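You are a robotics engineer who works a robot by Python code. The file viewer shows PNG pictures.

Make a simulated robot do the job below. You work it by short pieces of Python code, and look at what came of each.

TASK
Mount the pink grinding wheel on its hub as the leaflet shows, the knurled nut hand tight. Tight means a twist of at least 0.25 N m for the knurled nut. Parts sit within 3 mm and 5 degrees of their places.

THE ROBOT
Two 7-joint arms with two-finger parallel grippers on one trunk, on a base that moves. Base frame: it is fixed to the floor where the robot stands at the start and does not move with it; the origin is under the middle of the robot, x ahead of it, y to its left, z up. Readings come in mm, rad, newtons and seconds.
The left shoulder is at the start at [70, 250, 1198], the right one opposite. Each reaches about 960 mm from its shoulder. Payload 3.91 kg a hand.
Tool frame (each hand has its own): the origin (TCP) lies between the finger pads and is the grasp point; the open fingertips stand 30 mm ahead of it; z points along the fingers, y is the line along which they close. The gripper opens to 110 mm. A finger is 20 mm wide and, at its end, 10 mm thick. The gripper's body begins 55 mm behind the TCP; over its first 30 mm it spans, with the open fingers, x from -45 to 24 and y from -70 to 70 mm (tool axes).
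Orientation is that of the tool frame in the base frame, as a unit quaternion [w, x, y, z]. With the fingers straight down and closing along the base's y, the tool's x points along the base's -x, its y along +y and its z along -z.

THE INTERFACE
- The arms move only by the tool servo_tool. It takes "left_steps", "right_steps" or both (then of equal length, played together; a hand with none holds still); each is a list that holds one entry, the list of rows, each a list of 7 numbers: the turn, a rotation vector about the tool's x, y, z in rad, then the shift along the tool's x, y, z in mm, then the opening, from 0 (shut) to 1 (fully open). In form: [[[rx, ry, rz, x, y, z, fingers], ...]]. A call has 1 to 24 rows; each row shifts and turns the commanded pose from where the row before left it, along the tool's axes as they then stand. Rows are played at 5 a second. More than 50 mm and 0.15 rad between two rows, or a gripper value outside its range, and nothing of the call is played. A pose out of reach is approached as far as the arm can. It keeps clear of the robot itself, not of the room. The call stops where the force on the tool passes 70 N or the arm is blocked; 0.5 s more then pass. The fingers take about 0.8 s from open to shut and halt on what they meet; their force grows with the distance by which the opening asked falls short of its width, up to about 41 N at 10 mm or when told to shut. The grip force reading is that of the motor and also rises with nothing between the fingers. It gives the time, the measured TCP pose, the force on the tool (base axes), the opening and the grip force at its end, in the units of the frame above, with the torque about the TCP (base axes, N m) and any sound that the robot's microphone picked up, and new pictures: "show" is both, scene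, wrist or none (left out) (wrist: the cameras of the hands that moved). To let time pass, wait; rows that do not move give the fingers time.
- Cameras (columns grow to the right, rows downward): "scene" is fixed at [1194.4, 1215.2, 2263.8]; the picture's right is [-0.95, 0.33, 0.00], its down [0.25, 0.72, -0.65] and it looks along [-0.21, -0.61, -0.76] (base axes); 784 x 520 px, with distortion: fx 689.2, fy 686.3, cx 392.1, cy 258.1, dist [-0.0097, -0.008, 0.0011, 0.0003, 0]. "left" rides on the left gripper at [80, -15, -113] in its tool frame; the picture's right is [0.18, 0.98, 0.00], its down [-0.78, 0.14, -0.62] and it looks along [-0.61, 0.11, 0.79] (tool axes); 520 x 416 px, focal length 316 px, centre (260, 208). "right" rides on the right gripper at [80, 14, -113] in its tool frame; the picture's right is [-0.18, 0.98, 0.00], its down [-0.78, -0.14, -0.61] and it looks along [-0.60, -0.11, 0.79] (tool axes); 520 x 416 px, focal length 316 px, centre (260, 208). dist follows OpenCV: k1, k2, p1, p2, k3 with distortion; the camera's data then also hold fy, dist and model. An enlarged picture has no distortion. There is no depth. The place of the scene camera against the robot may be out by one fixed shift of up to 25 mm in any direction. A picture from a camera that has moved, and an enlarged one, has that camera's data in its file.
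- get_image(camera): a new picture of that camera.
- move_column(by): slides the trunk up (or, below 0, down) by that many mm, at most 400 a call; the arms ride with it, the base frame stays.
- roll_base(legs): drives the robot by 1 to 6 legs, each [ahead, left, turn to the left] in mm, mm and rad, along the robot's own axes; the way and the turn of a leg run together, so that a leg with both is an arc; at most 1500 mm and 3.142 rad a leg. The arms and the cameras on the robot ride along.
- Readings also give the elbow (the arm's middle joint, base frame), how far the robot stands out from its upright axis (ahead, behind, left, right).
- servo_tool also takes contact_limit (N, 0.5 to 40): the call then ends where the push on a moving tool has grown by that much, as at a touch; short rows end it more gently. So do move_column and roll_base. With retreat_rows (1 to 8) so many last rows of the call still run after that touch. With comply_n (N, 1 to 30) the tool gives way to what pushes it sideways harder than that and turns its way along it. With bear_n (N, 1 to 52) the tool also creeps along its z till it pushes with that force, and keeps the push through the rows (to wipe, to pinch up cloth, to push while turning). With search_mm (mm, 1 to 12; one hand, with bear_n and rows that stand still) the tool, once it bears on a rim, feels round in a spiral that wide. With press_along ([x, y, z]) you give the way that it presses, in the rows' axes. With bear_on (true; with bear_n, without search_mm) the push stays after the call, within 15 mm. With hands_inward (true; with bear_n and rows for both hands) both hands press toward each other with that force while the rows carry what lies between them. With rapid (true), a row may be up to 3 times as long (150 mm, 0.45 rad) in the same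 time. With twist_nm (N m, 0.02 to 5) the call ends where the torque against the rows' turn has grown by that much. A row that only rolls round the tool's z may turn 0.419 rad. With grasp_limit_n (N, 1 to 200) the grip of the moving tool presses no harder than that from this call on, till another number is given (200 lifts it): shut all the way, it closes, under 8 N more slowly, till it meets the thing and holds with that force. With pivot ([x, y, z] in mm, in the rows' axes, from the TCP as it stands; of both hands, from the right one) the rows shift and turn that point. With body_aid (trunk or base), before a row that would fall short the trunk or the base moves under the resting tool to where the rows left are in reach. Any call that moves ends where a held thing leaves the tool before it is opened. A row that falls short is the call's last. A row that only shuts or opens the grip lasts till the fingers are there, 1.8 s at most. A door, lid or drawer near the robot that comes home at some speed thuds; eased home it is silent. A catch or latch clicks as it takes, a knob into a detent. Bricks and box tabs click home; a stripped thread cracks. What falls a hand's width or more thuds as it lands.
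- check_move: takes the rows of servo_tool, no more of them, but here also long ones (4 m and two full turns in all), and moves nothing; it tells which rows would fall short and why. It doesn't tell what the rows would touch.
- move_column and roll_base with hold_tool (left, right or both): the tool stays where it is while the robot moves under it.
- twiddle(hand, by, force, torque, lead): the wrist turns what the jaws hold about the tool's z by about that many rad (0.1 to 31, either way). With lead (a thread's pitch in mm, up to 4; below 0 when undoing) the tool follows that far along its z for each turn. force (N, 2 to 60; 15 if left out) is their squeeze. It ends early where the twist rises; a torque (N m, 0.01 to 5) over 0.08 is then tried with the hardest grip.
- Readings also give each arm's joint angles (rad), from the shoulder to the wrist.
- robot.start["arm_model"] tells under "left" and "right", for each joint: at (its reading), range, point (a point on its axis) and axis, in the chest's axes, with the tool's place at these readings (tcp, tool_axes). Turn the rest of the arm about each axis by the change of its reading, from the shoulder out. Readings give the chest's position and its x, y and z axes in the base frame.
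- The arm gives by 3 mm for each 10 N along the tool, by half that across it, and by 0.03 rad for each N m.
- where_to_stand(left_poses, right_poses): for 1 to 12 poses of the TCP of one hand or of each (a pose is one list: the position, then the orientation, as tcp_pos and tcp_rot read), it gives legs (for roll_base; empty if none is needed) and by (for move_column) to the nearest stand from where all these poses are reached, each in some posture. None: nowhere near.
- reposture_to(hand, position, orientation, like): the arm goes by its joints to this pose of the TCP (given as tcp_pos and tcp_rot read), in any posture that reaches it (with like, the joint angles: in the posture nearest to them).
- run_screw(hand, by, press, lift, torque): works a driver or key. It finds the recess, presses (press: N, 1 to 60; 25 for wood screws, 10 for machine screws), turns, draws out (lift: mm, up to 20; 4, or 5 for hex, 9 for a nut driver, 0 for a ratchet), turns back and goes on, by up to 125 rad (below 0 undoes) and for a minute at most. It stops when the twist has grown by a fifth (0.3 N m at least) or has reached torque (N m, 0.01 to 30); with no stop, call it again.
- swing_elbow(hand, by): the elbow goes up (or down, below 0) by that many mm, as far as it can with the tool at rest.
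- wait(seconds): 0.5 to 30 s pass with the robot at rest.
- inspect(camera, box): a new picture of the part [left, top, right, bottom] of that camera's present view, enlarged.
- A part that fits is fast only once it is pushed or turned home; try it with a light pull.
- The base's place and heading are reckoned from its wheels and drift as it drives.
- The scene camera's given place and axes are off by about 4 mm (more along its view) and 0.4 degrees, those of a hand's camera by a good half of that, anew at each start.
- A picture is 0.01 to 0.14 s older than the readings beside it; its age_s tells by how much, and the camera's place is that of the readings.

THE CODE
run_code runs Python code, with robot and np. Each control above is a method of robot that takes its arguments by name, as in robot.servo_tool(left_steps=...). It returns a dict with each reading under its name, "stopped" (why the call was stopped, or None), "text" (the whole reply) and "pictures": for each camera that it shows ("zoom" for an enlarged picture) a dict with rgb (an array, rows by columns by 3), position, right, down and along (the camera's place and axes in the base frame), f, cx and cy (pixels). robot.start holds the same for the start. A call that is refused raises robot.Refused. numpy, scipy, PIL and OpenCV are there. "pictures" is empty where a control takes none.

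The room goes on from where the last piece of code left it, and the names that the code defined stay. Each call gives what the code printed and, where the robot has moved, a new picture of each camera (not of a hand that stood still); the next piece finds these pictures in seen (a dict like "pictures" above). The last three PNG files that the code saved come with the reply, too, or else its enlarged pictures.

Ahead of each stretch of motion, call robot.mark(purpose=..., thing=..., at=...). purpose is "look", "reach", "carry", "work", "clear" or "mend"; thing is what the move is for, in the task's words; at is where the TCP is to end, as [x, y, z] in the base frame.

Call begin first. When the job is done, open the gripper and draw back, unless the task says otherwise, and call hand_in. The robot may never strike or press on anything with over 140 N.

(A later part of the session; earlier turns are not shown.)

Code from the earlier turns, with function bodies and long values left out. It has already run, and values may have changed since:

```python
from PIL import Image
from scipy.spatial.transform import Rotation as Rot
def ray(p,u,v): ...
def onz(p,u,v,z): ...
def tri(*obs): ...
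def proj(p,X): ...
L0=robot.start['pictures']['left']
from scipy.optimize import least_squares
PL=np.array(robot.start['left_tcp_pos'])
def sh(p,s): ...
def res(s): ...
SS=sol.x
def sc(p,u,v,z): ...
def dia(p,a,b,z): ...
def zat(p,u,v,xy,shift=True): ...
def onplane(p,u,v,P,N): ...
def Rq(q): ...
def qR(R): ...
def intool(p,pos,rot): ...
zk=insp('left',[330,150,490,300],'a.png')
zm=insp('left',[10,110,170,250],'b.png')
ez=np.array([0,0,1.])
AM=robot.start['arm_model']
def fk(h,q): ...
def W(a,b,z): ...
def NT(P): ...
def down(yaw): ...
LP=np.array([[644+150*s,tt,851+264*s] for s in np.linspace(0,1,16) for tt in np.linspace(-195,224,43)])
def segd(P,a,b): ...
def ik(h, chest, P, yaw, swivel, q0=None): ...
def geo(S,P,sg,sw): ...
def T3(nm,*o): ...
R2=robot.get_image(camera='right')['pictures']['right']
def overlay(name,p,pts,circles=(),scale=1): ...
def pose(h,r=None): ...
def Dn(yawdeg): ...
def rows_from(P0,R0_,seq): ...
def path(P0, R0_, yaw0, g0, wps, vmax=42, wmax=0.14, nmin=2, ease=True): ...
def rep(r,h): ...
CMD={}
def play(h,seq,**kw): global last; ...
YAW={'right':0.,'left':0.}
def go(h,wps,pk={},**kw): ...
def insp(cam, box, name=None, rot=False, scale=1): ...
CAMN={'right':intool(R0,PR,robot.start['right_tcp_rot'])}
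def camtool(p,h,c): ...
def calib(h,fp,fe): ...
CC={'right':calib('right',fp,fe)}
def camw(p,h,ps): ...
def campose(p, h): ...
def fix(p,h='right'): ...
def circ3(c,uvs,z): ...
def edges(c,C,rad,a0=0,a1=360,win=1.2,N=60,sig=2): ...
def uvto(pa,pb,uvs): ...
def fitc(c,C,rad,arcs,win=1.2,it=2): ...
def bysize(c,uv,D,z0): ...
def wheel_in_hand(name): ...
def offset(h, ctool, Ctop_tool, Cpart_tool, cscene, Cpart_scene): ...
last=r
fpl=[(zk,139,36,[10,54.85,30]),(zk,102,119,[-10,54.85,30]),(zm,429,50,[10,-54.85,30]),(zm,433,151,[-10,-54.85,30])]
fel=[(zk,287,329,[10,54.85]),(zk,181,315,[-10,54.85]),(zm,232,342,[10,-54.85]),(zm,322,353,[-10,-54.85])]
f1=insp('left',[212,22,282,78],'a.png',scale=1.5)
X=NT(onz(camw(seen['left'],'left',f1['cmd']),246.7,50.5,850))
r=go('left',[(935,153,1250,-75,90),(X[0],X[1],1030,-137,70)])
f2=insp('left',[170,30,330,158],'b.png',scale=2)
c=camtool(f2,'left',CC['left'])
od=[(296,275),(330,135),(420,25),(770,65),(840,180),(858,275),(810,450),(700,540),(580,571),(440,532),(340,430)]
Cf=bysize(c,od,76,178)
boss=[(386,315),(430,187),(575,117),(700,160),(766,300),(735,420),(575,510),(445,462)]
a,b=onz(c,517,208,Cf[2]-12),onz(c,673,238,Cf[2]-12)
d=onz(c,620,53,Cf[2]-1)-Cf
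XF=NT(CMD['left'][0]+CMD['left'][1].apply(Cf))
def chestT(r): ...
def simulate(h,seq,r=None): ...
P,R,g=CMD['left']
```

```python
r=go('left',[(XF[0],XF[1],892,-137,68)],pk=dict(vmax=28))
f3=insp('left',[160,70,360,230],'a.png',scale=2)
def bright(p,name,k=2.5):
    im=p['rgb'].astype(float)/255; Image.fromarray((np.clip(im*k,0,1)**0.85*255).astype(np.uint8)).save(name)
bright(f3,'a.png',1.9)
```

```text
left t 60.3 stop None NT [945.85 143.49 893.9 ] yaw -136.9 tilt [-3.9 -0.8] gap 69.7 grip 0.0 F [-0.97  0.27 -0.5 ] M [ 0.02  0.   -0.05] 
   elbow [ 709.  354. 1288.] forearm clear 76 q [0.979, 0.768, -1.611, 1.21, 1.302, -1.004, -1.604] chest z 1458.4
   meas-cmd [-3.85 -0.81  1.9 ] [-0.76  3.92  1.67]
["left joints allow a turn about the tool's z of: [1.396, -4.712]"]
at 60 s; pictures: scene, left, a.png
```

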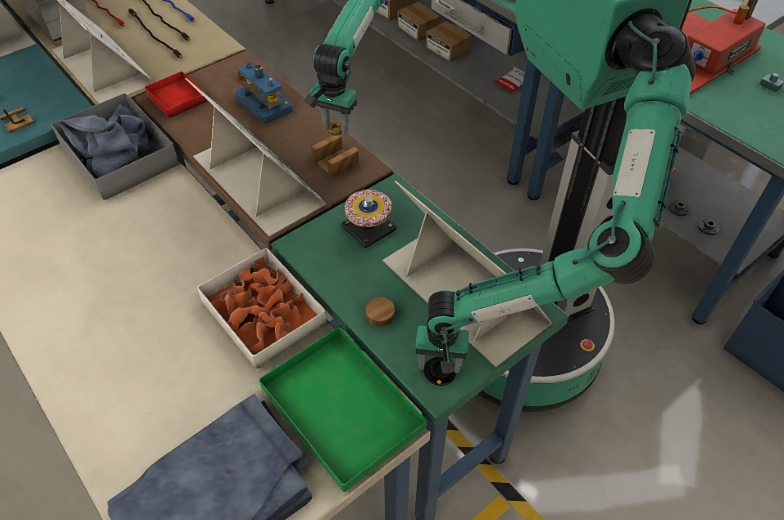

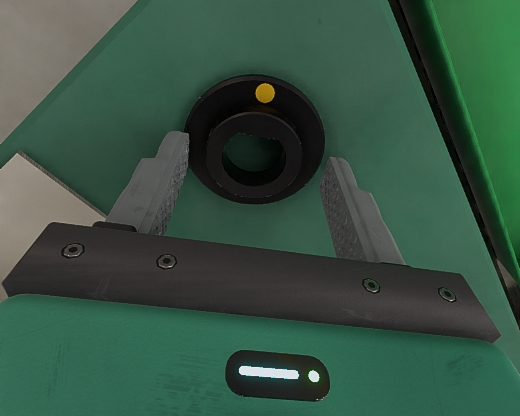

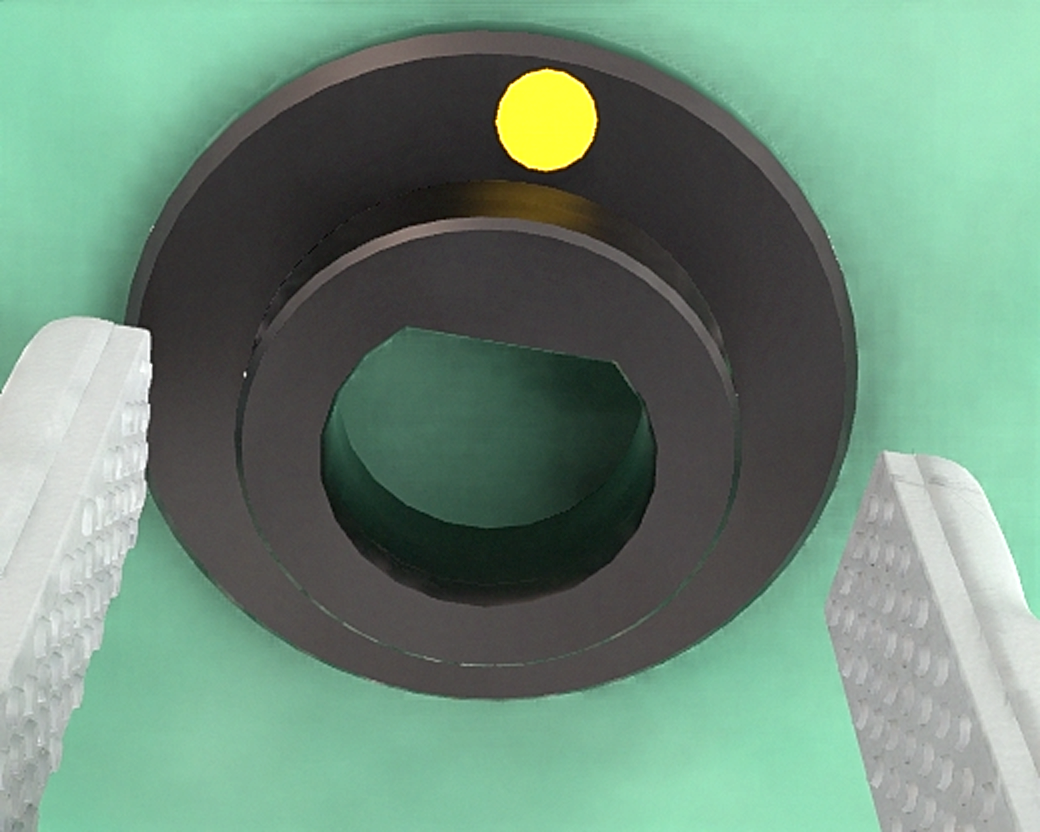

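```python
fpl2=fpl+[(f3,149,329,[10,-34.85,30]),(f3,148,480,[-10,-34.85,30]),(f3,885,452,[10,34.85,30]),(f3,826,602,[-10,34.85,30])]
fel2=fel+[(f3,40,825,[-10,-34.85]),(f3,882,825,[-10,34.85]),(f3,1018,825,[10,34.85]),(f3,5,625,[10,-34.85])]
CC['left']=calib('left',fpl2,fel2)
c=camtool(f3,'left',CC['left'])
od=[(150,232),(240,118),(380,42),(490,30),(640,58),(790,177),(858,365),(820,520),(680,660),(500,700),(330,660),(200,565)]
Cf=bysize(c,od,76,42);print('od',Cf,circ3(c,od,Cf[2])[2])
boss=[(236,440),(270,327),(370,240),(485,216),(620,250),(710,335),(741,440),(690,580),(490,666),(310,600)]
Cb=bysize(c,boss,50,30);print('boss',Cb,circ3(c,boss,Cb[2])[2])
print('boss foot',bysize(c,[(265,318),(330,232),(480,179),(600,205),(690,280),(718,335)],50,40))
hole=[(320,460),(335,394),(408,326),(614,362),(657,465),(632,545),(485,606),(370,562)]
print('hole',circ3(c,hole,Cb[2]-1))
for d in (12,14,16): print(circ3(c,[(345,430),(385,490),(490,528),(590,492),(640,420)],Cb[2]+d)[:2])
a,b=onz(c,408,326,Cb[2]-1),onz(c,614,362,Cb[2]-1);print(a,b,np.degrees(np.arctan2(-(b-a)[0],(b-a)[1])))
d=onz(c,546.5,120,Cf[2]-1.5)-Cf;print('dot',d,np.degrees(np.arctan2(d[1],d[0])))
```

```text
[ 0.03  1.65  1.78  2.57 -8.02 -1.13] [-0.   0.8 -0.4 -0.   0.  -0.  -0.1  1.1  0.3 -0.1 -0.  -0.1 -0.5  0.8
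 -0.1  0.  -2.5 -0.4  0.5  0.8  0.   0.1 -0.9  0.4  0.8 -0.4 -0.6 -0.
 -0.4 -0.7 -0.3  1.5]
od [-0.12 -1.86 42.77] [ 0.15 -0.04  0.2  -0.01  0.15 -0.31 -0.24 -0.06  0.62  0.05 -0.48 -0.05]
boss [-0.16 -2.02 31.97] [-0.13 -0.14  0.1   0.07  0.08 -0.02 -0.11 -0.01  0.03  0.13]
boss foot [-1.17 -1.99 44.  ]
hole (array([-0.17, -1.93, 30.97]), np.float64(16.622359191510416), array([ 0.01,  0.06,  0.08, -0.16, -0.12,  0.33, -0.16, -0.05]))
(array([ 0.83, -2.34, 43.97]), np.float64(15.926827461570365))
(array([-0.2 , -2.21, 45.97]), np.float64(16.13181386458737))
(array([-1.22, -2.07, 47.97]), np.float64(16.336800267604385))
[ 13.25 -11.87  30.97] [13.16  7.72 30.97] 0.24937729631833855
dot [30.95 -0.22 -1.5 ] -0.4014691763885349
at 60 s; pictures: none, as the robot has not moved
```

```python
fpl2=fpl+[(f3,149,329,[10,-34.85,30]),(f3,885,452,[10,34.85,30]),(f3,826,602,[-10,34.85,30])]
fel2=fel+[(f3,882,825,[-10,34.85]),(f3,1018,825,[10,34.85])]
CC['left']=calib('left',fpl2,fel2)
c=camtool(f3,'left',CC['left']);Cb=bysize(c,boss,50,30);Cf=bysize(c,od,76,42);print(Cb,Cf)
P,R,g=CMD['left'];P=P+R.apply([Cb[0],Cb[1],Cf[2]-33.8])
r=play('left',[(P+3*ez,R,64/110),(P,R,60/110),(P,R,54/110),(P,R,0),(P,R,0)],grasp_limit_n=35)
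f4=insp('left',[160,70,360,230],'a.png',scale=2);bright(f4,'a.png',1.9)
```

```text
[ 0.19  1.25  1.88 -0.86 -6.47  0.56] [-0.1  0.6 -0.3 -0.1 -0.2  0.  -0.1  0.6  0.1 -0.1 -0.6 -0.2 -0.5  0.3
 -0.2  0.5  0.5  0.1  0.  -1.2  0.4  0.9 -0.3 -0.2  0.3 -0.6 -0.3]
[ 0.18 -2.06 32.21] [ 0.25 -1.84 43.01]
left t 62.0 stop None NT [944.32 146.22 885.5 ] yaw -136.9 tilt [-1.6 -2.3] gap 48.7 grip 32.7 F [ 1.22 -1.    5.8 ] M [ 0.17  0.15 -0.06] 
   elbow [ 709.  352. 1286.] forearm clear 71 q [0.965, 0.761, -1.609, 1.192, 1.299, -0.99, -1.611] chest z 1458.4
   meas-cmd [-4.1   0.29  2.71] [-2.34  1.58  1.67]
["left joints allow a turn about the tool's z of: [1.396, -4.712]"]
at 62 s; pictures: scene, left, a.png
```

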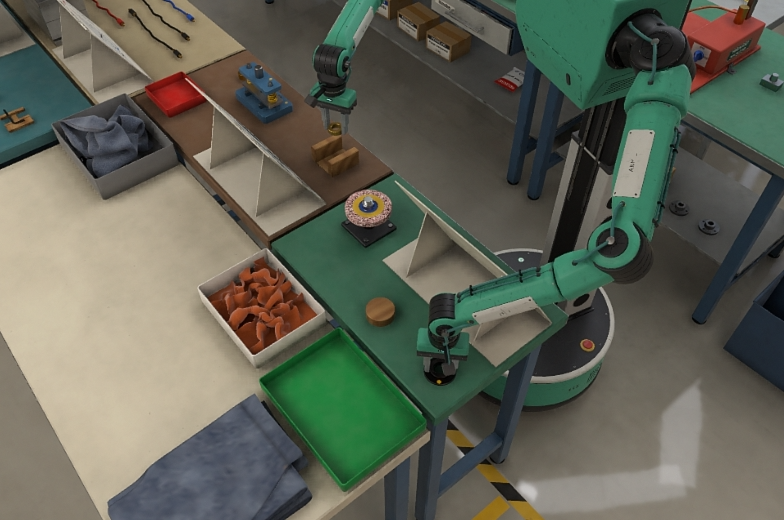

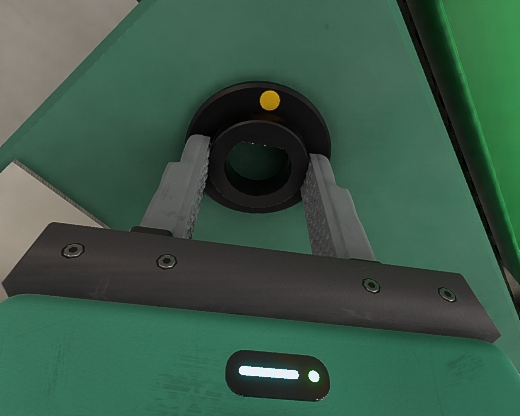

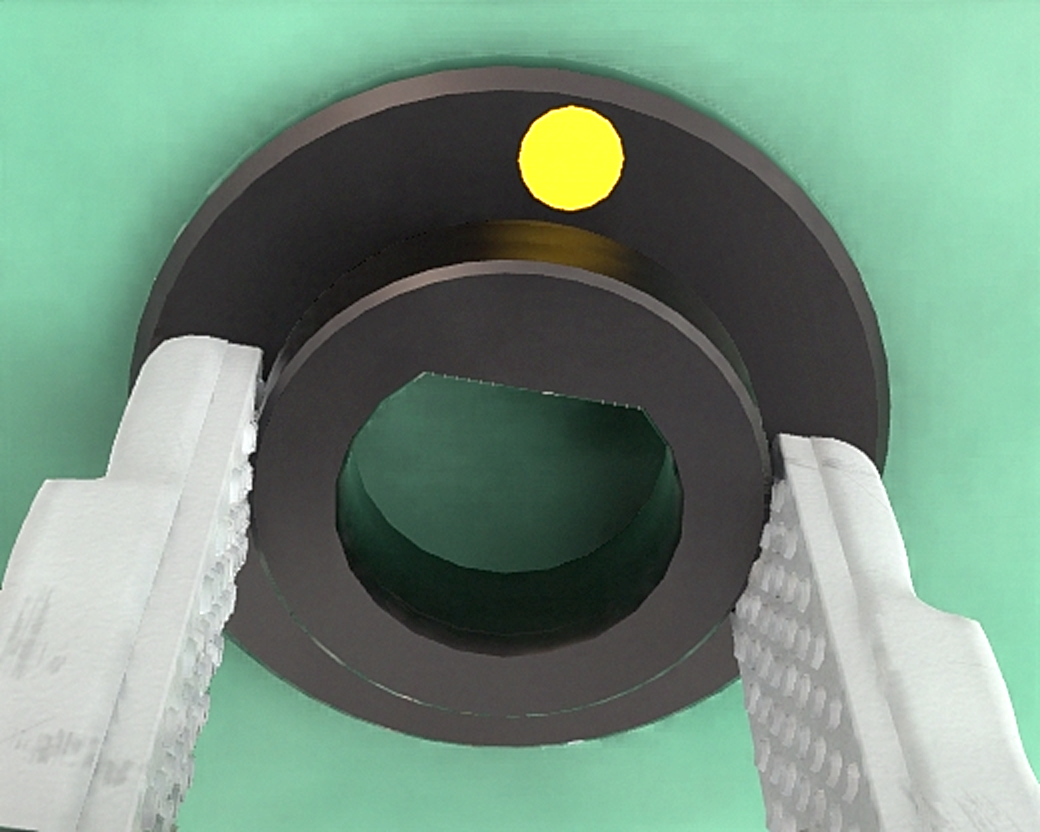

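```python
c=camtool(f4,'left',CC['left'])
boss=[(249,495),(285,375),(390,286),(510,259),(640,290),(735,375),(771,485),(720,630),(510,717),(325,648)]
Cb=bysize(c,boss,50,24);print('boss',Cb,circ3(c,boss,Cb[2])[2])
od=[(133,362),(165,255),(265,142),(400,77),(515,65),(660,92),(810,205),(890,400),(700,700),(510,746),(340,710),(232,640)]
Cf=bysize(c,od,76,34);print('od',Cf,circ3(c,od,Cf[2])[2])
a,b=onz(c,425,372,Cb[2]-1),onz(c,641,408,Cb[2]-1);print(a,b,np.degrees(np.arctan2(-(b-a)[0],(b-a)[1])))
P,R,g=CMD['left']
wp=[(950,144,930,-135,0),(948,80,1045,-115,0),(915,-140,1080,-65,0),(845,-285,1070,-22,0),(793,-312,1040,-3,0),(790.5,-314,1014,-0.7,0)]
seq=path(P,R,-137,0,wp,vmax=38)
print(len(seq))
for s_,o in zip(seq,simulate('left',seq)):
    Pp,Rr,_=s_
    cam=NT(Pp+Rr.apply([90,-15,-122]));hand=min(segd(LP,NT(Pp+Rr.apply([0,0,30])),NT(Pp+Rr.apply([0,0,-190]))),999)
    print(o,'cam',round(np.linalg.norm(LP-cam,axis=1).min()),'hand',round(hand))
print(robot.check_move(left_steps=[rows_from(P,R,seq)[:24]])['text'])
```

```text
boss [-0.39  0.34 24.57] [-0.03 -0.12  0.05  0.21  0.1  -0.2  -0.22  0.21  0.07 -0.07]
od [-0.23 -0.04 35.35] [-0.27  0.05  0.02  0.13  0.01  0.16 -0.32  0.11 -0.03  0.03 -0.01  0.12]
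[13.07 -9.87 23.57] [13.03  9.96 23.57] 0.127269090208833
21
(array([949., 146., 903.]), array([ 712.,  349., 1292.]), 84, array([ 0.99,  0.77, -1.6 ,  1.2 ,  1.31, -1.02, -1.61]), np.float64(0.0)) cam 229 hand 157
(array([950., 143., 940.]), array([ 713.,  363., 1311.]), 107, array([ 1.03,  0.81, -1.59,  1.29,  1.31, -1.08, -1.53]), np.float64(0.0)) cam 215 hand 156
(array([950., 132., 976.]), array([ 715.,  370., 1325.]), 130, array([ 1.08,  0.84, -1.58,  1.37,  1.31, -1.14, -1.42]), np.float64(0.0)) cam 203 hand 156
(array([ 949.,  115., 1009.]), array([ 719.,  371., 1337.]), 152, array([ 1.12,  0.85, -1.56,  1.43,  1.31, -1.2 , -1.29]), np.float64(0.0)) cam 195 hand 155
(array([ 948.,   91., 1037.]), array([ 726.,  364., 1344.]), 171, array([ 1.15,  0.83, -1.55,  1.48,  1.31, -1.26, -1.12]), np.float64(0.0)) cam 189 hand 154
(array([ 947.,   62., 1052.]), array([ 735.,  349., 1344.]), 181, array([ 1.17,  0.79, -1.53,  1.49,  1.3 , -1.3 , -0.94]), np.float64(0.0)) cam 180 hand 153
(array([ 944.,   28., 1061.]), array([ 745.,  328., 1342.]), 186, array([ 1.18,  0.73, -1.52,  1.49,  1.3 , -1.34, -0.75]), np.float64(0.0)) cam 169 hand 150
(array([ 939.,   -8., 1068.]), array([ 755.,  304., 1338.]), 189, array([ 1.19,  0.66, -1.51,  1.48,  1.29, -1.37, -0.56]), np.float64(0.0)) cam 157 hand 145
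(array([ 934.,  -44., 1073.]), array([ 764.,  277., 1334.]), 190, array([ 1.19,  0.59, -1.5 ,  1.46,  1.27, -1.39, -0.38]), np.float64(0.0)) cam 144 hand 140
(array([ 928.,  -80., 1077.]), array([ 770.,  249., 1330.]), 191, array([ 1.19,  0.52, -1.49,  1.43,  1.26, -1.42, -0.2 ]), np.float64(0.0)) cam 132 hand 134
(array([ 921., -115., 1079.]), array([ 774.,  221., 1325.]), 189, array([ 1.19,  0.45, -1.48,  1.4 ,  1.25, -1.44, -0.03]), np.float64(0.0)) cam 120 hand 127
(array([ 913., -146., 1080.]), array([ 776.,  194., 1320.]), 187, array([ 1.19,  0.38, -1.47,  1.36,  1.24, -1.45,  0.13]), np.float64(0.0)) cam 109 hand 119
(array([ 904., -177., 1079.]), array([ 776.,  168., 1316.]), 183, array([ 1.18,  0.31, -1.47,  1.32,  1.22, -1.46,  0.3 ]), np.float64(0.0)) cam 99 hand 110
(array([ 893., -207., 1078.]), array([ 774.,  141., 1311.]), 178, array([ 1.18,  0.25, -1.46,  1.28,  1.2 , -1.48,  0.46]), np.float64(0.0)) cam 90 hand 100
(array([ 880., -236., 1076.]), array([ 770.,  116., 1306.]), 172, array([ 1.17,  0.18, -1.45,  1.25,  1.18, -1.49,  0.62]), np.float64(0.0)) cam 84 hand 95
(array([ 865., -261., 1074.]), array([ 764.,   94., 1300.]), 164, array([ 1.16,  0.12, -1.44,  1.22,  1.16, -1.49,  0.78]), np.float64(0.0)) cam 88 hand 97
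(array([ 850., -281., 1071.]), array([ 758.,   77., 1295.]), 158, array([ 1.14,  0.08, -1.44,  1.21,  1.14, -1.5 ,  0.95]), np.float64(0.0)) cam 105 hand 102
(array([ 830., -295., 1066.]), array([ 752.,   66., 1287.]), 150, array([ 1.12,  0.05, -1.43,  1.21,  1.11, -1.51,  1.12]), np.float64(0.0)) cam 127 hand 106
(array([ 807., -306., 1055.]), array([ 744.,   58., 1275.]), 139, array([ 1.09,  0.02, -1.44,  1.23,  1.08, -1.52,  1.3 ]), np.float64(0.0)) cam 151 hand 111
(array([ 791., -313., 1029.]), array([ 732.,   50., 1259.]), 118, array([ 1.04, -0.  , -1.45,  1.21,  1.03, -1.49,  1.43]), np.float64(0.0)) cam 164 hand 118
(array([ 790., -314., 1014.]), array([ 727.,   48., 1253.]), 106, array([ 1.02, -0.01, -1.46,  1.18,  1.02, -1.47,  1.43]), np.float64(0.0)) cam 162 hand 119
every row is in reach
at 62 s; pictures: scene
```

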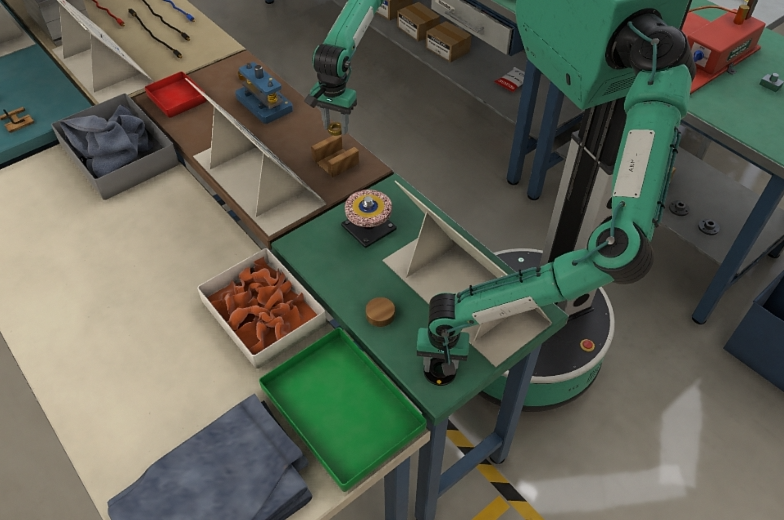

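```python
robot.mark(purpose="carry", thing="black flange", at=W(787,-314,968).round().tolist())
wp=[(950,144,930,-135,0),(948,80,1045,-115,0),(922,-140,1080,-65,0),(858,-292,1070,-22,0),(795,-313,1040,-3,0),(790.5,-314,1012,-0.7,0)]
r=go('left',wp,pk=dict(vmax=38))
f5=insp('left',[160,70,360,230],'a.png',scale=2);bright(f5,'a.png',1.4)
f6=insp('left',[130,0,390,208],'b.png',scale=2)
s8=insp('scene',[330,170,410,230],'c.png');bright(s8,'c.png',1.4)
```

```text
left t 67.3 stop None NT [ 783.94 -313.44 1015.7 ] yaw -1.09 tilt [-6.3 -0.8] gap 48.7 grip 32.7 F [ 0.14  0.37 -2.1 ] M [-0.01  0.    0.03] 
   elbow [ 730.   56. 1255.] forearm clear 108 q [1.028, 0.002, -1.464, 1.223, 1.03, -1.477, 1.456] chest z 1456.2
   meas-cmd [-6.56  0.56  3.7 ] [-0.83  6.27 -6.79]
["left joints allow a turn about the tool's z of: [4.538, -1.92]"]
at 67 s; pictures: scene, left, a.png, b.png, c.png
```

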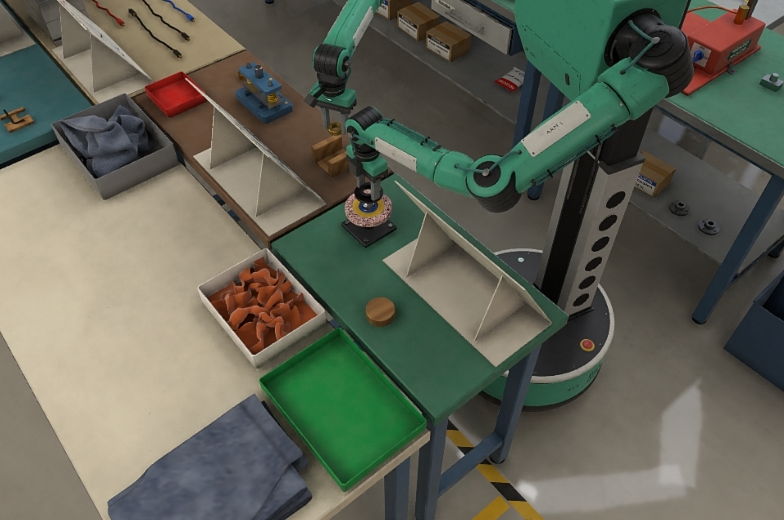

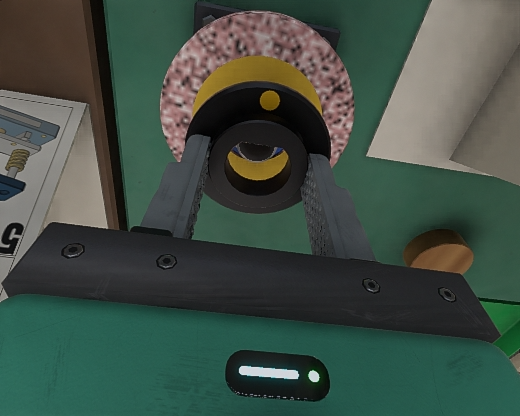

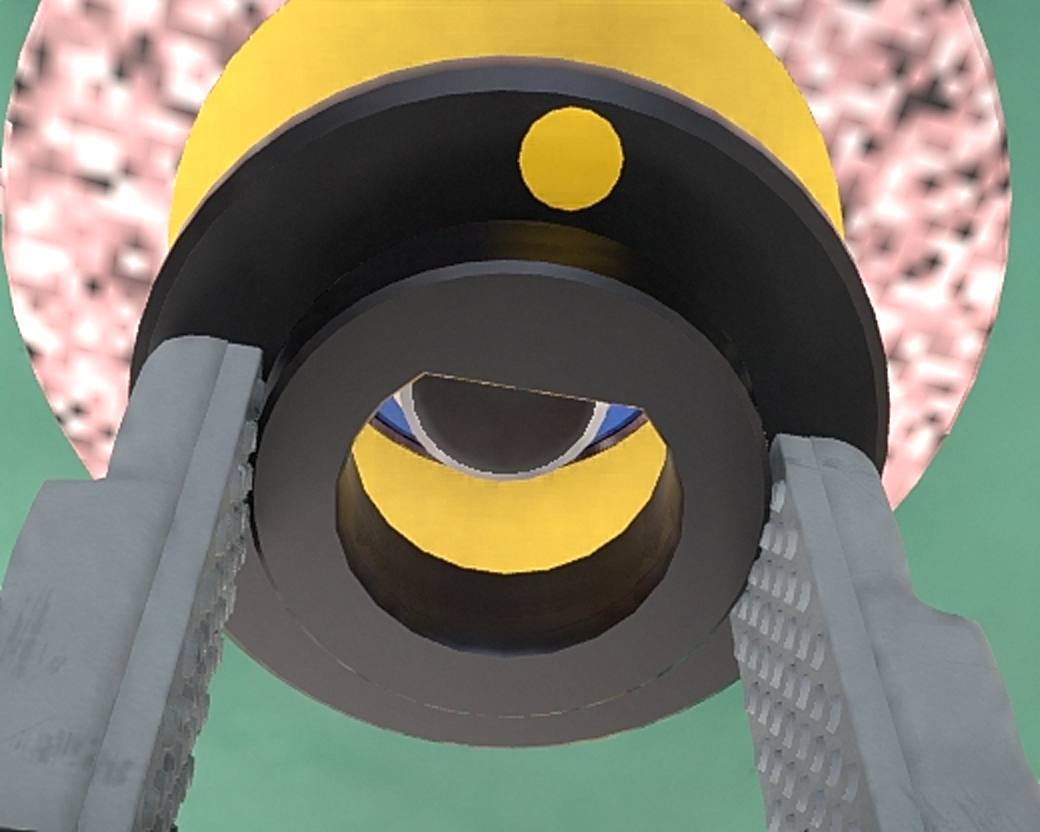

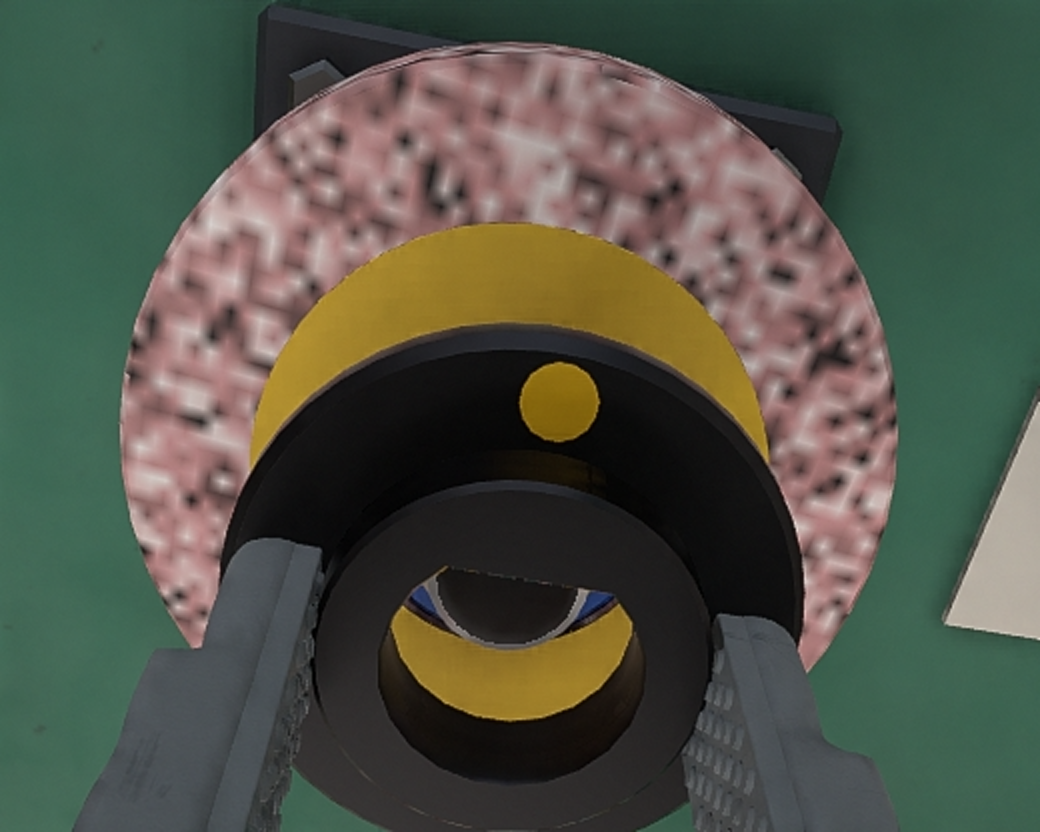

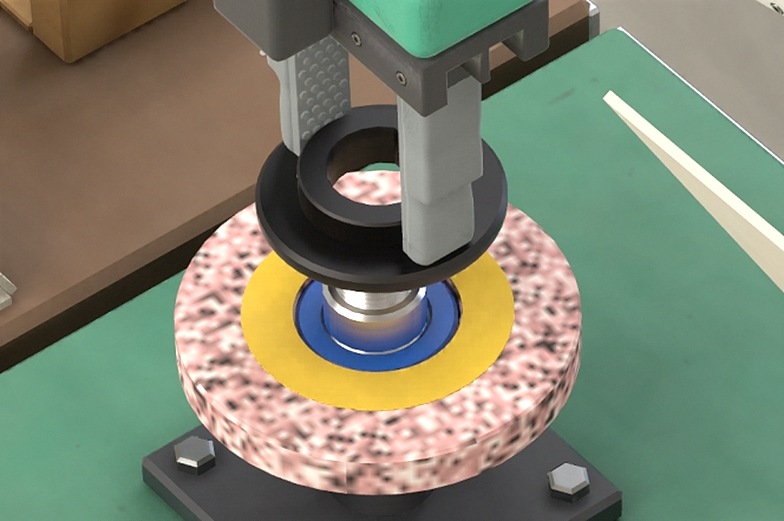

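```python
c=camtool(f5,'left',CC['left']);cb=camtool(f6,'left',CC['left'])
def fixr(c,uvs,z,rad):
    P=np.array([onz(c,u,v,z) for u,v in uvs])[:,:2];C0=circ3(c,uvs,z)[0]
    s=least_squares(lambda x:np.linalg.norm(P-x,axis=1)-rad,C0[:2]);return np.r_[s.x,z],s.fun.round(2)
top=[(411,390),(418,422),(442,455),(475,470),(505,474),(545,465),(578,442),(596,405)]
print(circ3(c,top,56));Ct=fixr(c,top,56,10.5);print(Ct)
C,rad,_=circ3(cb,[(251,455),(270,372),(370,262),(510,222),(650,264),(740,355),(768,450)],83)
C,rad,uv=fitc(cb,C,rad,[(-85,40)],win=1);print('blotter',C,rad,bysize(cb,uv,84,83))
a,b=onz(cb,271,5,166),onz(cb,836,117,166);print('plate',a,b,np.degrees(np.arctan2(-(b-a)[0],(b-a)[1])))
cs8=sh(s8,SS)
C,rad,_=circ3(cs8,[(256,192),(270,155),(300,258),(380,280),(470,253),(508,192),(495,152)],978)
Cs,rad,uvs=fitc(cs8,C,rad,[(-58,-35),(148,168)],win=1);print(Cs,rad,fixr(cs8,uvs,978,38)[0])
bs=[(298,163),(320,124),(380,104),(398,106),(320,203),(380,222),(400,220)]
print(circ3(cs8,bs,989))
hs=[(326,164),(343,137),(380,126),(396,128),(340,192),(380,204),(400,202)]
print(circ3(cs8,hs,990))
offset('left',c,Ct[0],Cb,cs8,fixr(cs8,bs,989,25)[0])
offset('left',c,Ct[0],Cb-[0,0,1],cs8,fixr(cs8,hs,990,16.5)[0])
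offset('left',c,Ct[0],Cf,cs8,fixr(cs8,uvs,978,38)[0])
```

```text
(array([-4.07, -0.02, 56.  ]), np.float64(10.450486803816602), array([-0.07, -0.04,  0.2 , -0.02, -0.06, -0.11,  0.05,  0.05]))
(array([-4.01, -0.02, 56.  ]), array([-0.11, -0.06,  0.21, -0.01, -0.05, -0.11,  0.03, -0.  ]))
blotter [-3.3  -0.14 83.  ] 41.63375019442363 [-4.04 -0.03 84.71]
plate [ 47.97 -54.29 166.  ] [ 49.09  54.08 166.  ] -0.5936628323381585
[841.26 -16.27 978.  ] 38.01604617663847 [841.24 -16.33 978.  ]
(array([840.45, -17.35, 989.  ]), np.float64(25.132933622156408), array([ 0.  ,  0.14,  0.21, -0.3 , -0.22,  0.13,  0.04]))
(array([841.18, -15.39, 990.  ]), np.float64(16.68668176414889), array([-0.1 ,  0.18,  0.13, -0.24, -0.04, -0.1 ,  0.17]))
offset NT [  4.83   0.04 -34.28] miss 0.31 hand ray [  3.61  -0.4  -31.43] [ 0.45  0.06 -0.89] scene ray [  8.27   5.08 -28.5 ] [-0.43 -0.57 -0.7 ]
offset NT [  4.24  -0.19 -33.87] miss 0.15 hand ray [  3.61  -0.4  -32.43] [ 0.45  0.06 -0.89] scene ray [  6.87   3.53 -29.5 ] [-0.43 -0.57 -0.7 ]
offset NT [  4.44   0.25 -22.27] miss 0.22 hand ray [  3.77  -0.03 -20.65] [ 0.45  0.06 -0.89] scene ray [  7.26   4.33 -17.5 ] [-0.43 -0.57 -0.7 ]
at 67 s; pictures: none, as the robot has not moved
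```

```python
R=Dn(-0.2);YAW['left']=-0.2
seq=[(W(793,-314,1007),Dn(-0.4),0),(W(794.6,-314,1000),R,0),(W(794.6,-314,992),R,0),(W(794.6,-314,986),R,0)]
r=play('left',seq,contact_limit=7)
f7=insp('left',[160,70,360,230],'a.png',scale=2);bright(f7,'a.png',1.4)
f8=insp('left',[130,0,390,208],None,scale=2)
s9=insp('scene',[330,170,410,230],'c.png');bright(s9,'c.png',1.4)
```

```text
left t 68.7 stop None NT [ 788.45 -313.14  989.1 ] yaw -0.03 tilt [-4.3 -1.2] gap 48.7 grip 33.2 F [ 0.22  0.02 -2.2 ] M [0.03 0.01 0.  ] 
   elbow [ 723.   50. 1246.] forearm clear 88 q [1.009, -0.01, -1.492, 1.166, 1.019, -1.421, 1.45] chest z 1457.5
   meas-cmd [-6.15  0.86  3.1 ] [-1.23  4.3   2.9 ]
["left joints allow a turn about the tool's z of: [4.538, -1.92]"]
at 69 s; pictures: scene, left, a.png, c.png
```

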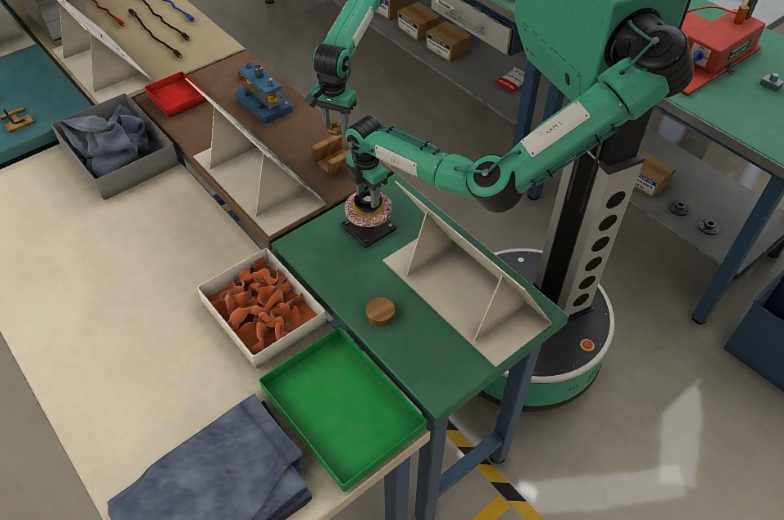

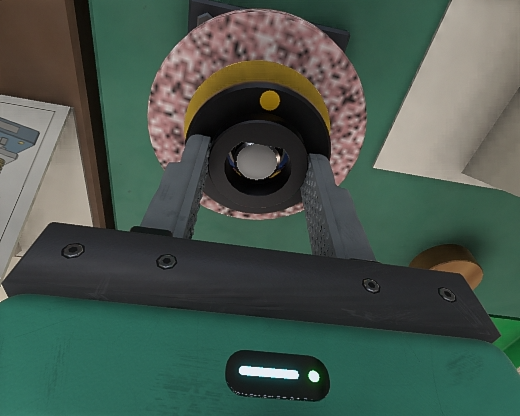

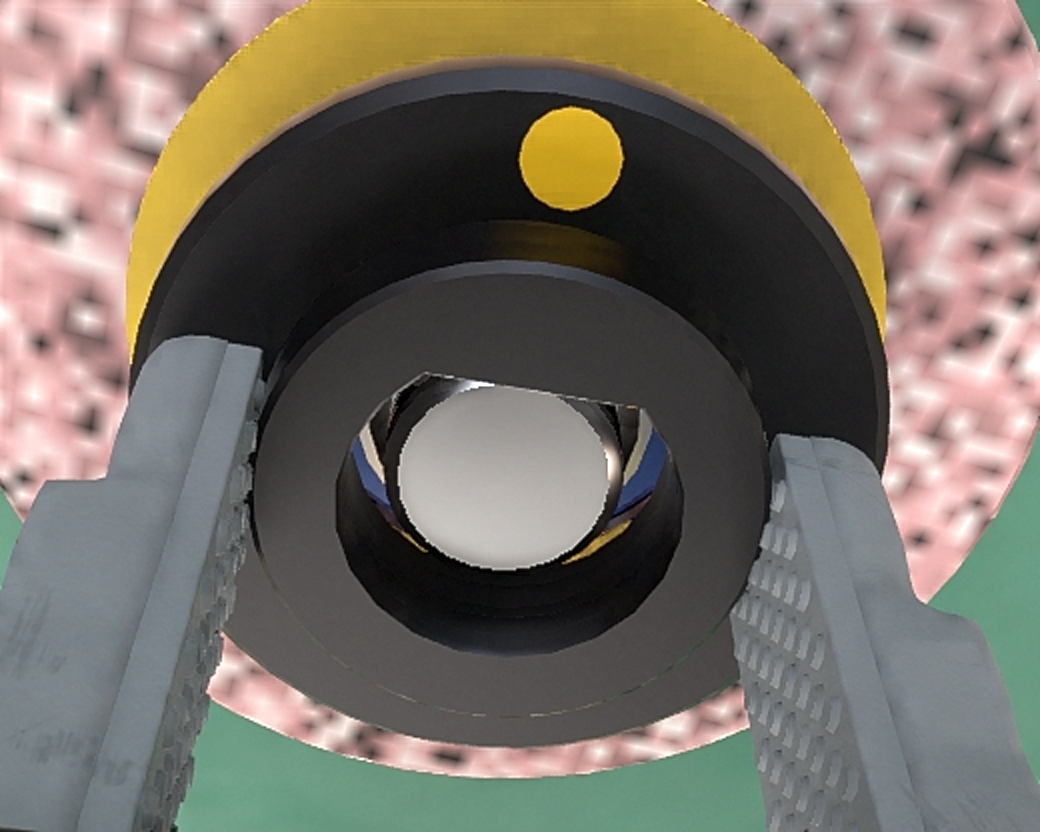

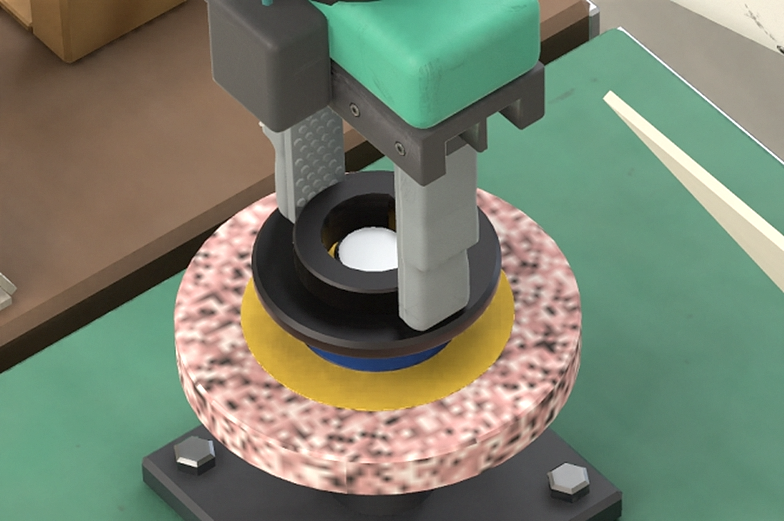

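```python
c=camtool(f7,'left',CC['left']);cb=camtool(f8,'left',CC['left'])
top=[(398,475),(425,413),(470,388),(575,410),(608,478),(580,540),(503,570),(428,543)]
Ct=circ3(c,top,31.5);print(Ct)
C,rad,uv=fitc(cb,np.array([0,0,58.5]),42,[(-90,45)],win=2,it=3);Cbl=bysize(cb,uv,84,58);print('blotter',Cbl)
cs9=sh(s9,SS)
hs=[(322,230),(339,203),(376,192),(394,195),(336,259),(376,271),(396,268)]
X=offset('left',c,Ct[0],Cb-[0,0,1],cs9,fixr(cs9,hs,968,16.5)[0])
X=NT(X);assert abs(X[0])<1.5 and abs(X[1])<1.5
a0,b0=794.6+X[0]*0.8,-314+X[1]*0.8
seq=[(W(a0,b0,z),R,0) for z in (984,981,978,975,972,969.5,967.5,966,965)]
r=play('left',seq,contact_limit=6)
f9=insp('left',[160,70,360,230],'a.png',scale=2);bright(f9,'a.png',1.4)
s10=insp('scene',[330,170,410,230],'c.png');bright(s10,'c.png',1.4)
```

```text
(array([-1.19, -0.43, 31.5 ]), np.float64(10.498102722207161), array([-0.14,  0.03,  0.06,  0.  , -0.03, -0.04,  0.05,  0.06]))
blotter [-0.3  -0.49 58.02]
offset NT [ 0.99 -0.67 -8.36] miss 0.07 hand ray [ 0.8  -0.77 -7.93] [ 0.5   0.08 -0.87] scene ray [ 1.48  0.09 -7.5 ] [-0.43 -0.57 -0.71]
left t 70.2 stop stopped in row 5 (left hand): the force on the tool changed by as much as was asked; the commanded pose now lies on the row's line, as far along as the tool got NT [ 788.84 -312.96  980.7 ] yaw -0.03 tilt [-6.3 -0.9] gap 48.7 grip 33.3 F [-3.13 -0.62 -3.9 ] M [-0.04  0.05 -0.02] 
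   elbow [ 718.   49. 1243.] forearm clear 81 q [0.998, -0.017, -1.491, 1.14, 1.016, -1.408, 1.433] chest z 1457.4
time: 70.2
left_tcp_pos: [848.6, -9.3, 980.7]
left_tcp_rot: [-0.003, -0.182, 0.983, -0.001]
left_ft_force: [-2.7, -1.7, -3.9]
left_ft_torque: [-0.05, 0.03, -0.02]
left_finger_gap: 48.7
left_grip_force: 33.3
left_joint angles: [0.998, -0.017, -1.491, 1.14, 1.016, -1.408, 1.433]
left_elbow: [652.8, 303.0, 1242.9]
right_tcp_pos: [866.6, -222.7, 1062.6]
right_tcp_rot: [-0.001, 0.912, 0.411, 0.001]
right_ft_force: [-0.1, 0.0, -2.1]
right_ft_torque: [0.02, -0.01, -0.03]
right_finger_gap: 42.0
right_grip_force: 33.2
right_joint angles: [0.983, 0.942, -1.307, 1.731, -1.944, 1.405, 0.04]
right_elbow: [616.6, -488.9, 1324.0]
left joints allow a turn about the tool's z of: [4.538, -1.92]
trunk travel left (down, up): [-893.0, 47.0]
robot x, y, heading: [273.9, 37.3, 0.108]
stands out: [656.0, 290.0, 308.0, 645.0]
chest position: [280.1, 34.6, 1457.4]
chest axes: [[0.994, 0.1093, -0.004], [-0.1093, 0.994, 0.0019], [0.0042, -0.0015, 1.0]]
stopped in row 5 (left hand): the force on the tool changed by as much as was asked; the commanded pose now lies on the row's line, as far along as the tool got
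at 70 s; pictures: scene, left, a.png, c.png
```

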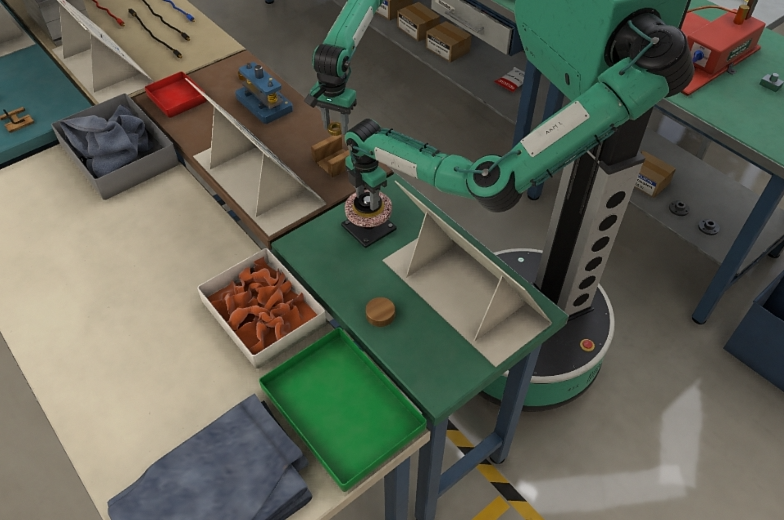

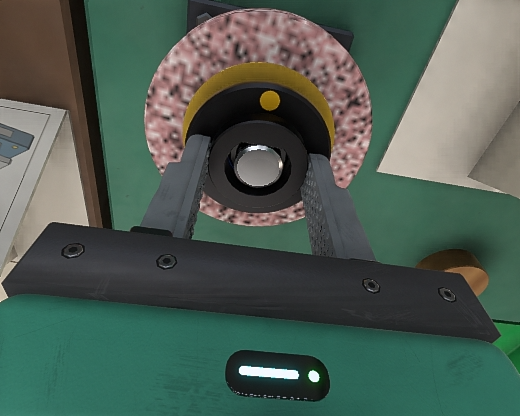

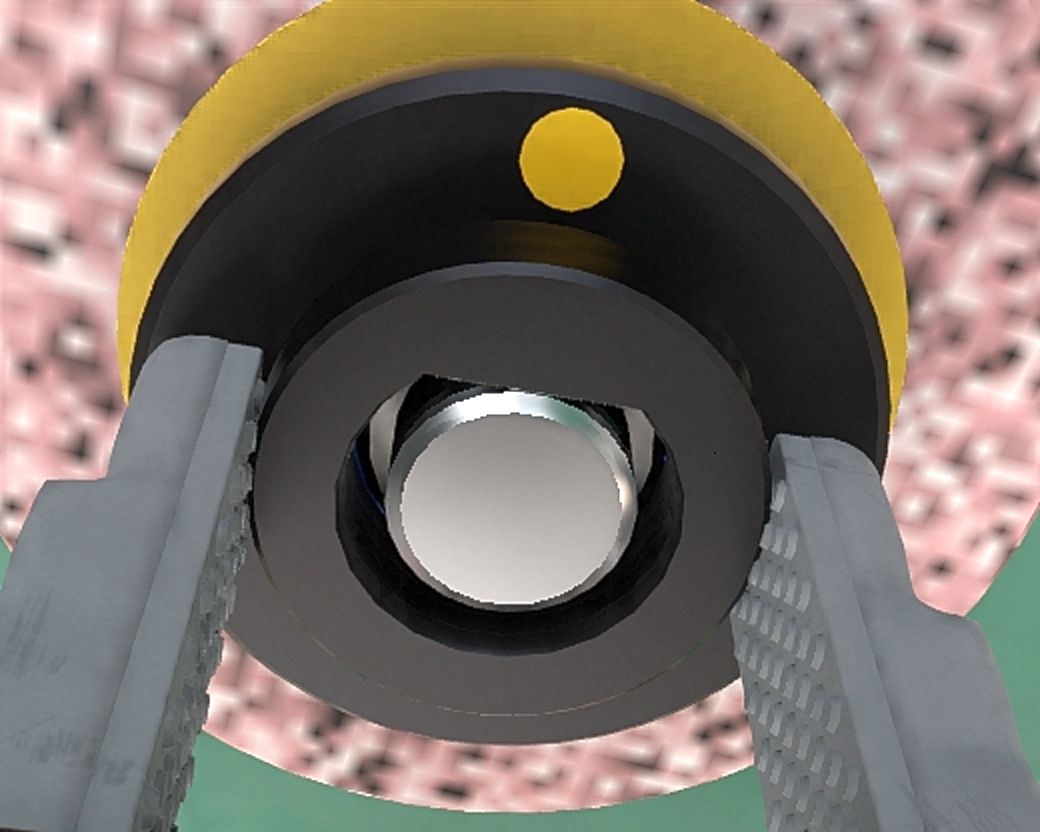

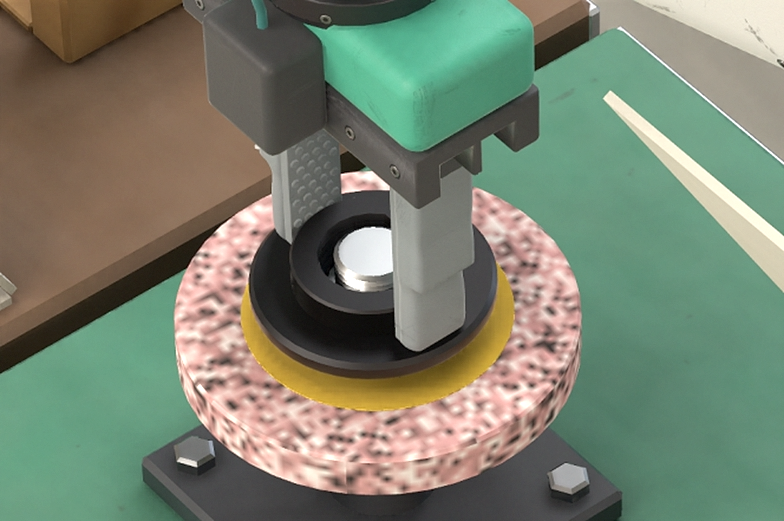

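```python
CMD['left']=[W(a0,b0,977.3),R,0]
a1,b1=a0-0.9,b0-0.15
seq=[(W(a1,b1,z),R,0) for z in (977,974.5,972,969.5,967.5,966,964.5)]
r=play('left',seq,contact_limit=9)
f10=insp('left',[160,70,360,230],'a.png',scale=2);bright(f10,'a.png',1.4)
f11=insp('left',[130,0,390,208],None,scale=2)
s11=insp('scene',[330,170,410,230],'c.png');bright(s11,'c.png',1.4)
cb=camtool(f11,'left',CC['left'])
C,rad,uv=fitc(cb,np.array([0,0,40.]),42,[(-80,35)],win=1.5,it=3);print('blotter',bysize(cb,uv,84,40))
```

```text
left t 72.4 stop stopped in row 7 (left hand): the force on the tool changed by as much as was asked; the commanded pose now lies on the row's line, as far along as the tool got NT [ 788.72 -314.1   971.9 ] yaw -0.28 tilt [-7.9  1.5] gap 48.7 grip 32.9 F [-4.13  1.8  -2.6 ] M [ 0.03  0.16 -0.07] 
   elbow [ 717.   45. 1240.] forearm clear 75 q [0.986, -0.028, -1.492, 1.112, 1.009, -1.398, 1.417] chest z 1456.9
time: 72.4
left_tcp_pos: [848.9, -10.4, 971.9]
left_tcp_rot: [-0.004, -0.18, 0.984, 0.0]
left_ft_force: [-4.5, 0.2, -2.6]
left_ft_torque: [-0.03, 0.16, -0.07]
left_finger_gap: 48.7
left_grip_force: 32.9
left_joint angles: [0.986, -0.028, -1.492, 1.112, 1.009, -1.398, 1.417]
left_elbow: [653.1, 299.0, 1239.7]
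right_tcp_pos: [866.5, -222.6, 1062.7]
right_tcp_rot: [-0.001, 0.912, 0.411, 0.001]
right_ft_force: [-0.9, 0.3, -0.7]
right_ft_torque: [0.01, 0.0, 0.02]
right_finger_gap: 42.0
right_grip_force: 32.7
right_joint angles: [0.983, 0.942, -1.307, 1.73, -1.944, 1.405, 0.038]
right_elbow: [616.4, -490.6, 1326.2]
left joints allow a turn about the tool's z of: [4.363, -1.92]
trunk travel left (down, up): [-893.0, 47.0]
robot x, y, heading: [273.9, 37.3, 0.108]
stands out: [656.0, 290.0, 308.0, 644.0]
chest position: [280.3, 35.7, 1456.9]
chest axes: [[0.994, 0.1093, -0.0038], [-0.1093, 0.994, 0.0018], [0.0039, -0.0014, 1.0]]
stopped in row 7 (left hand): the force on the tool changed by as much as was asked; the commanded pose now lies on the row's line, as far along as the tool got
blotter [ 0.8   0.04 41.06]
at 72 s; pictures: scene, left, a.png, c.png
```

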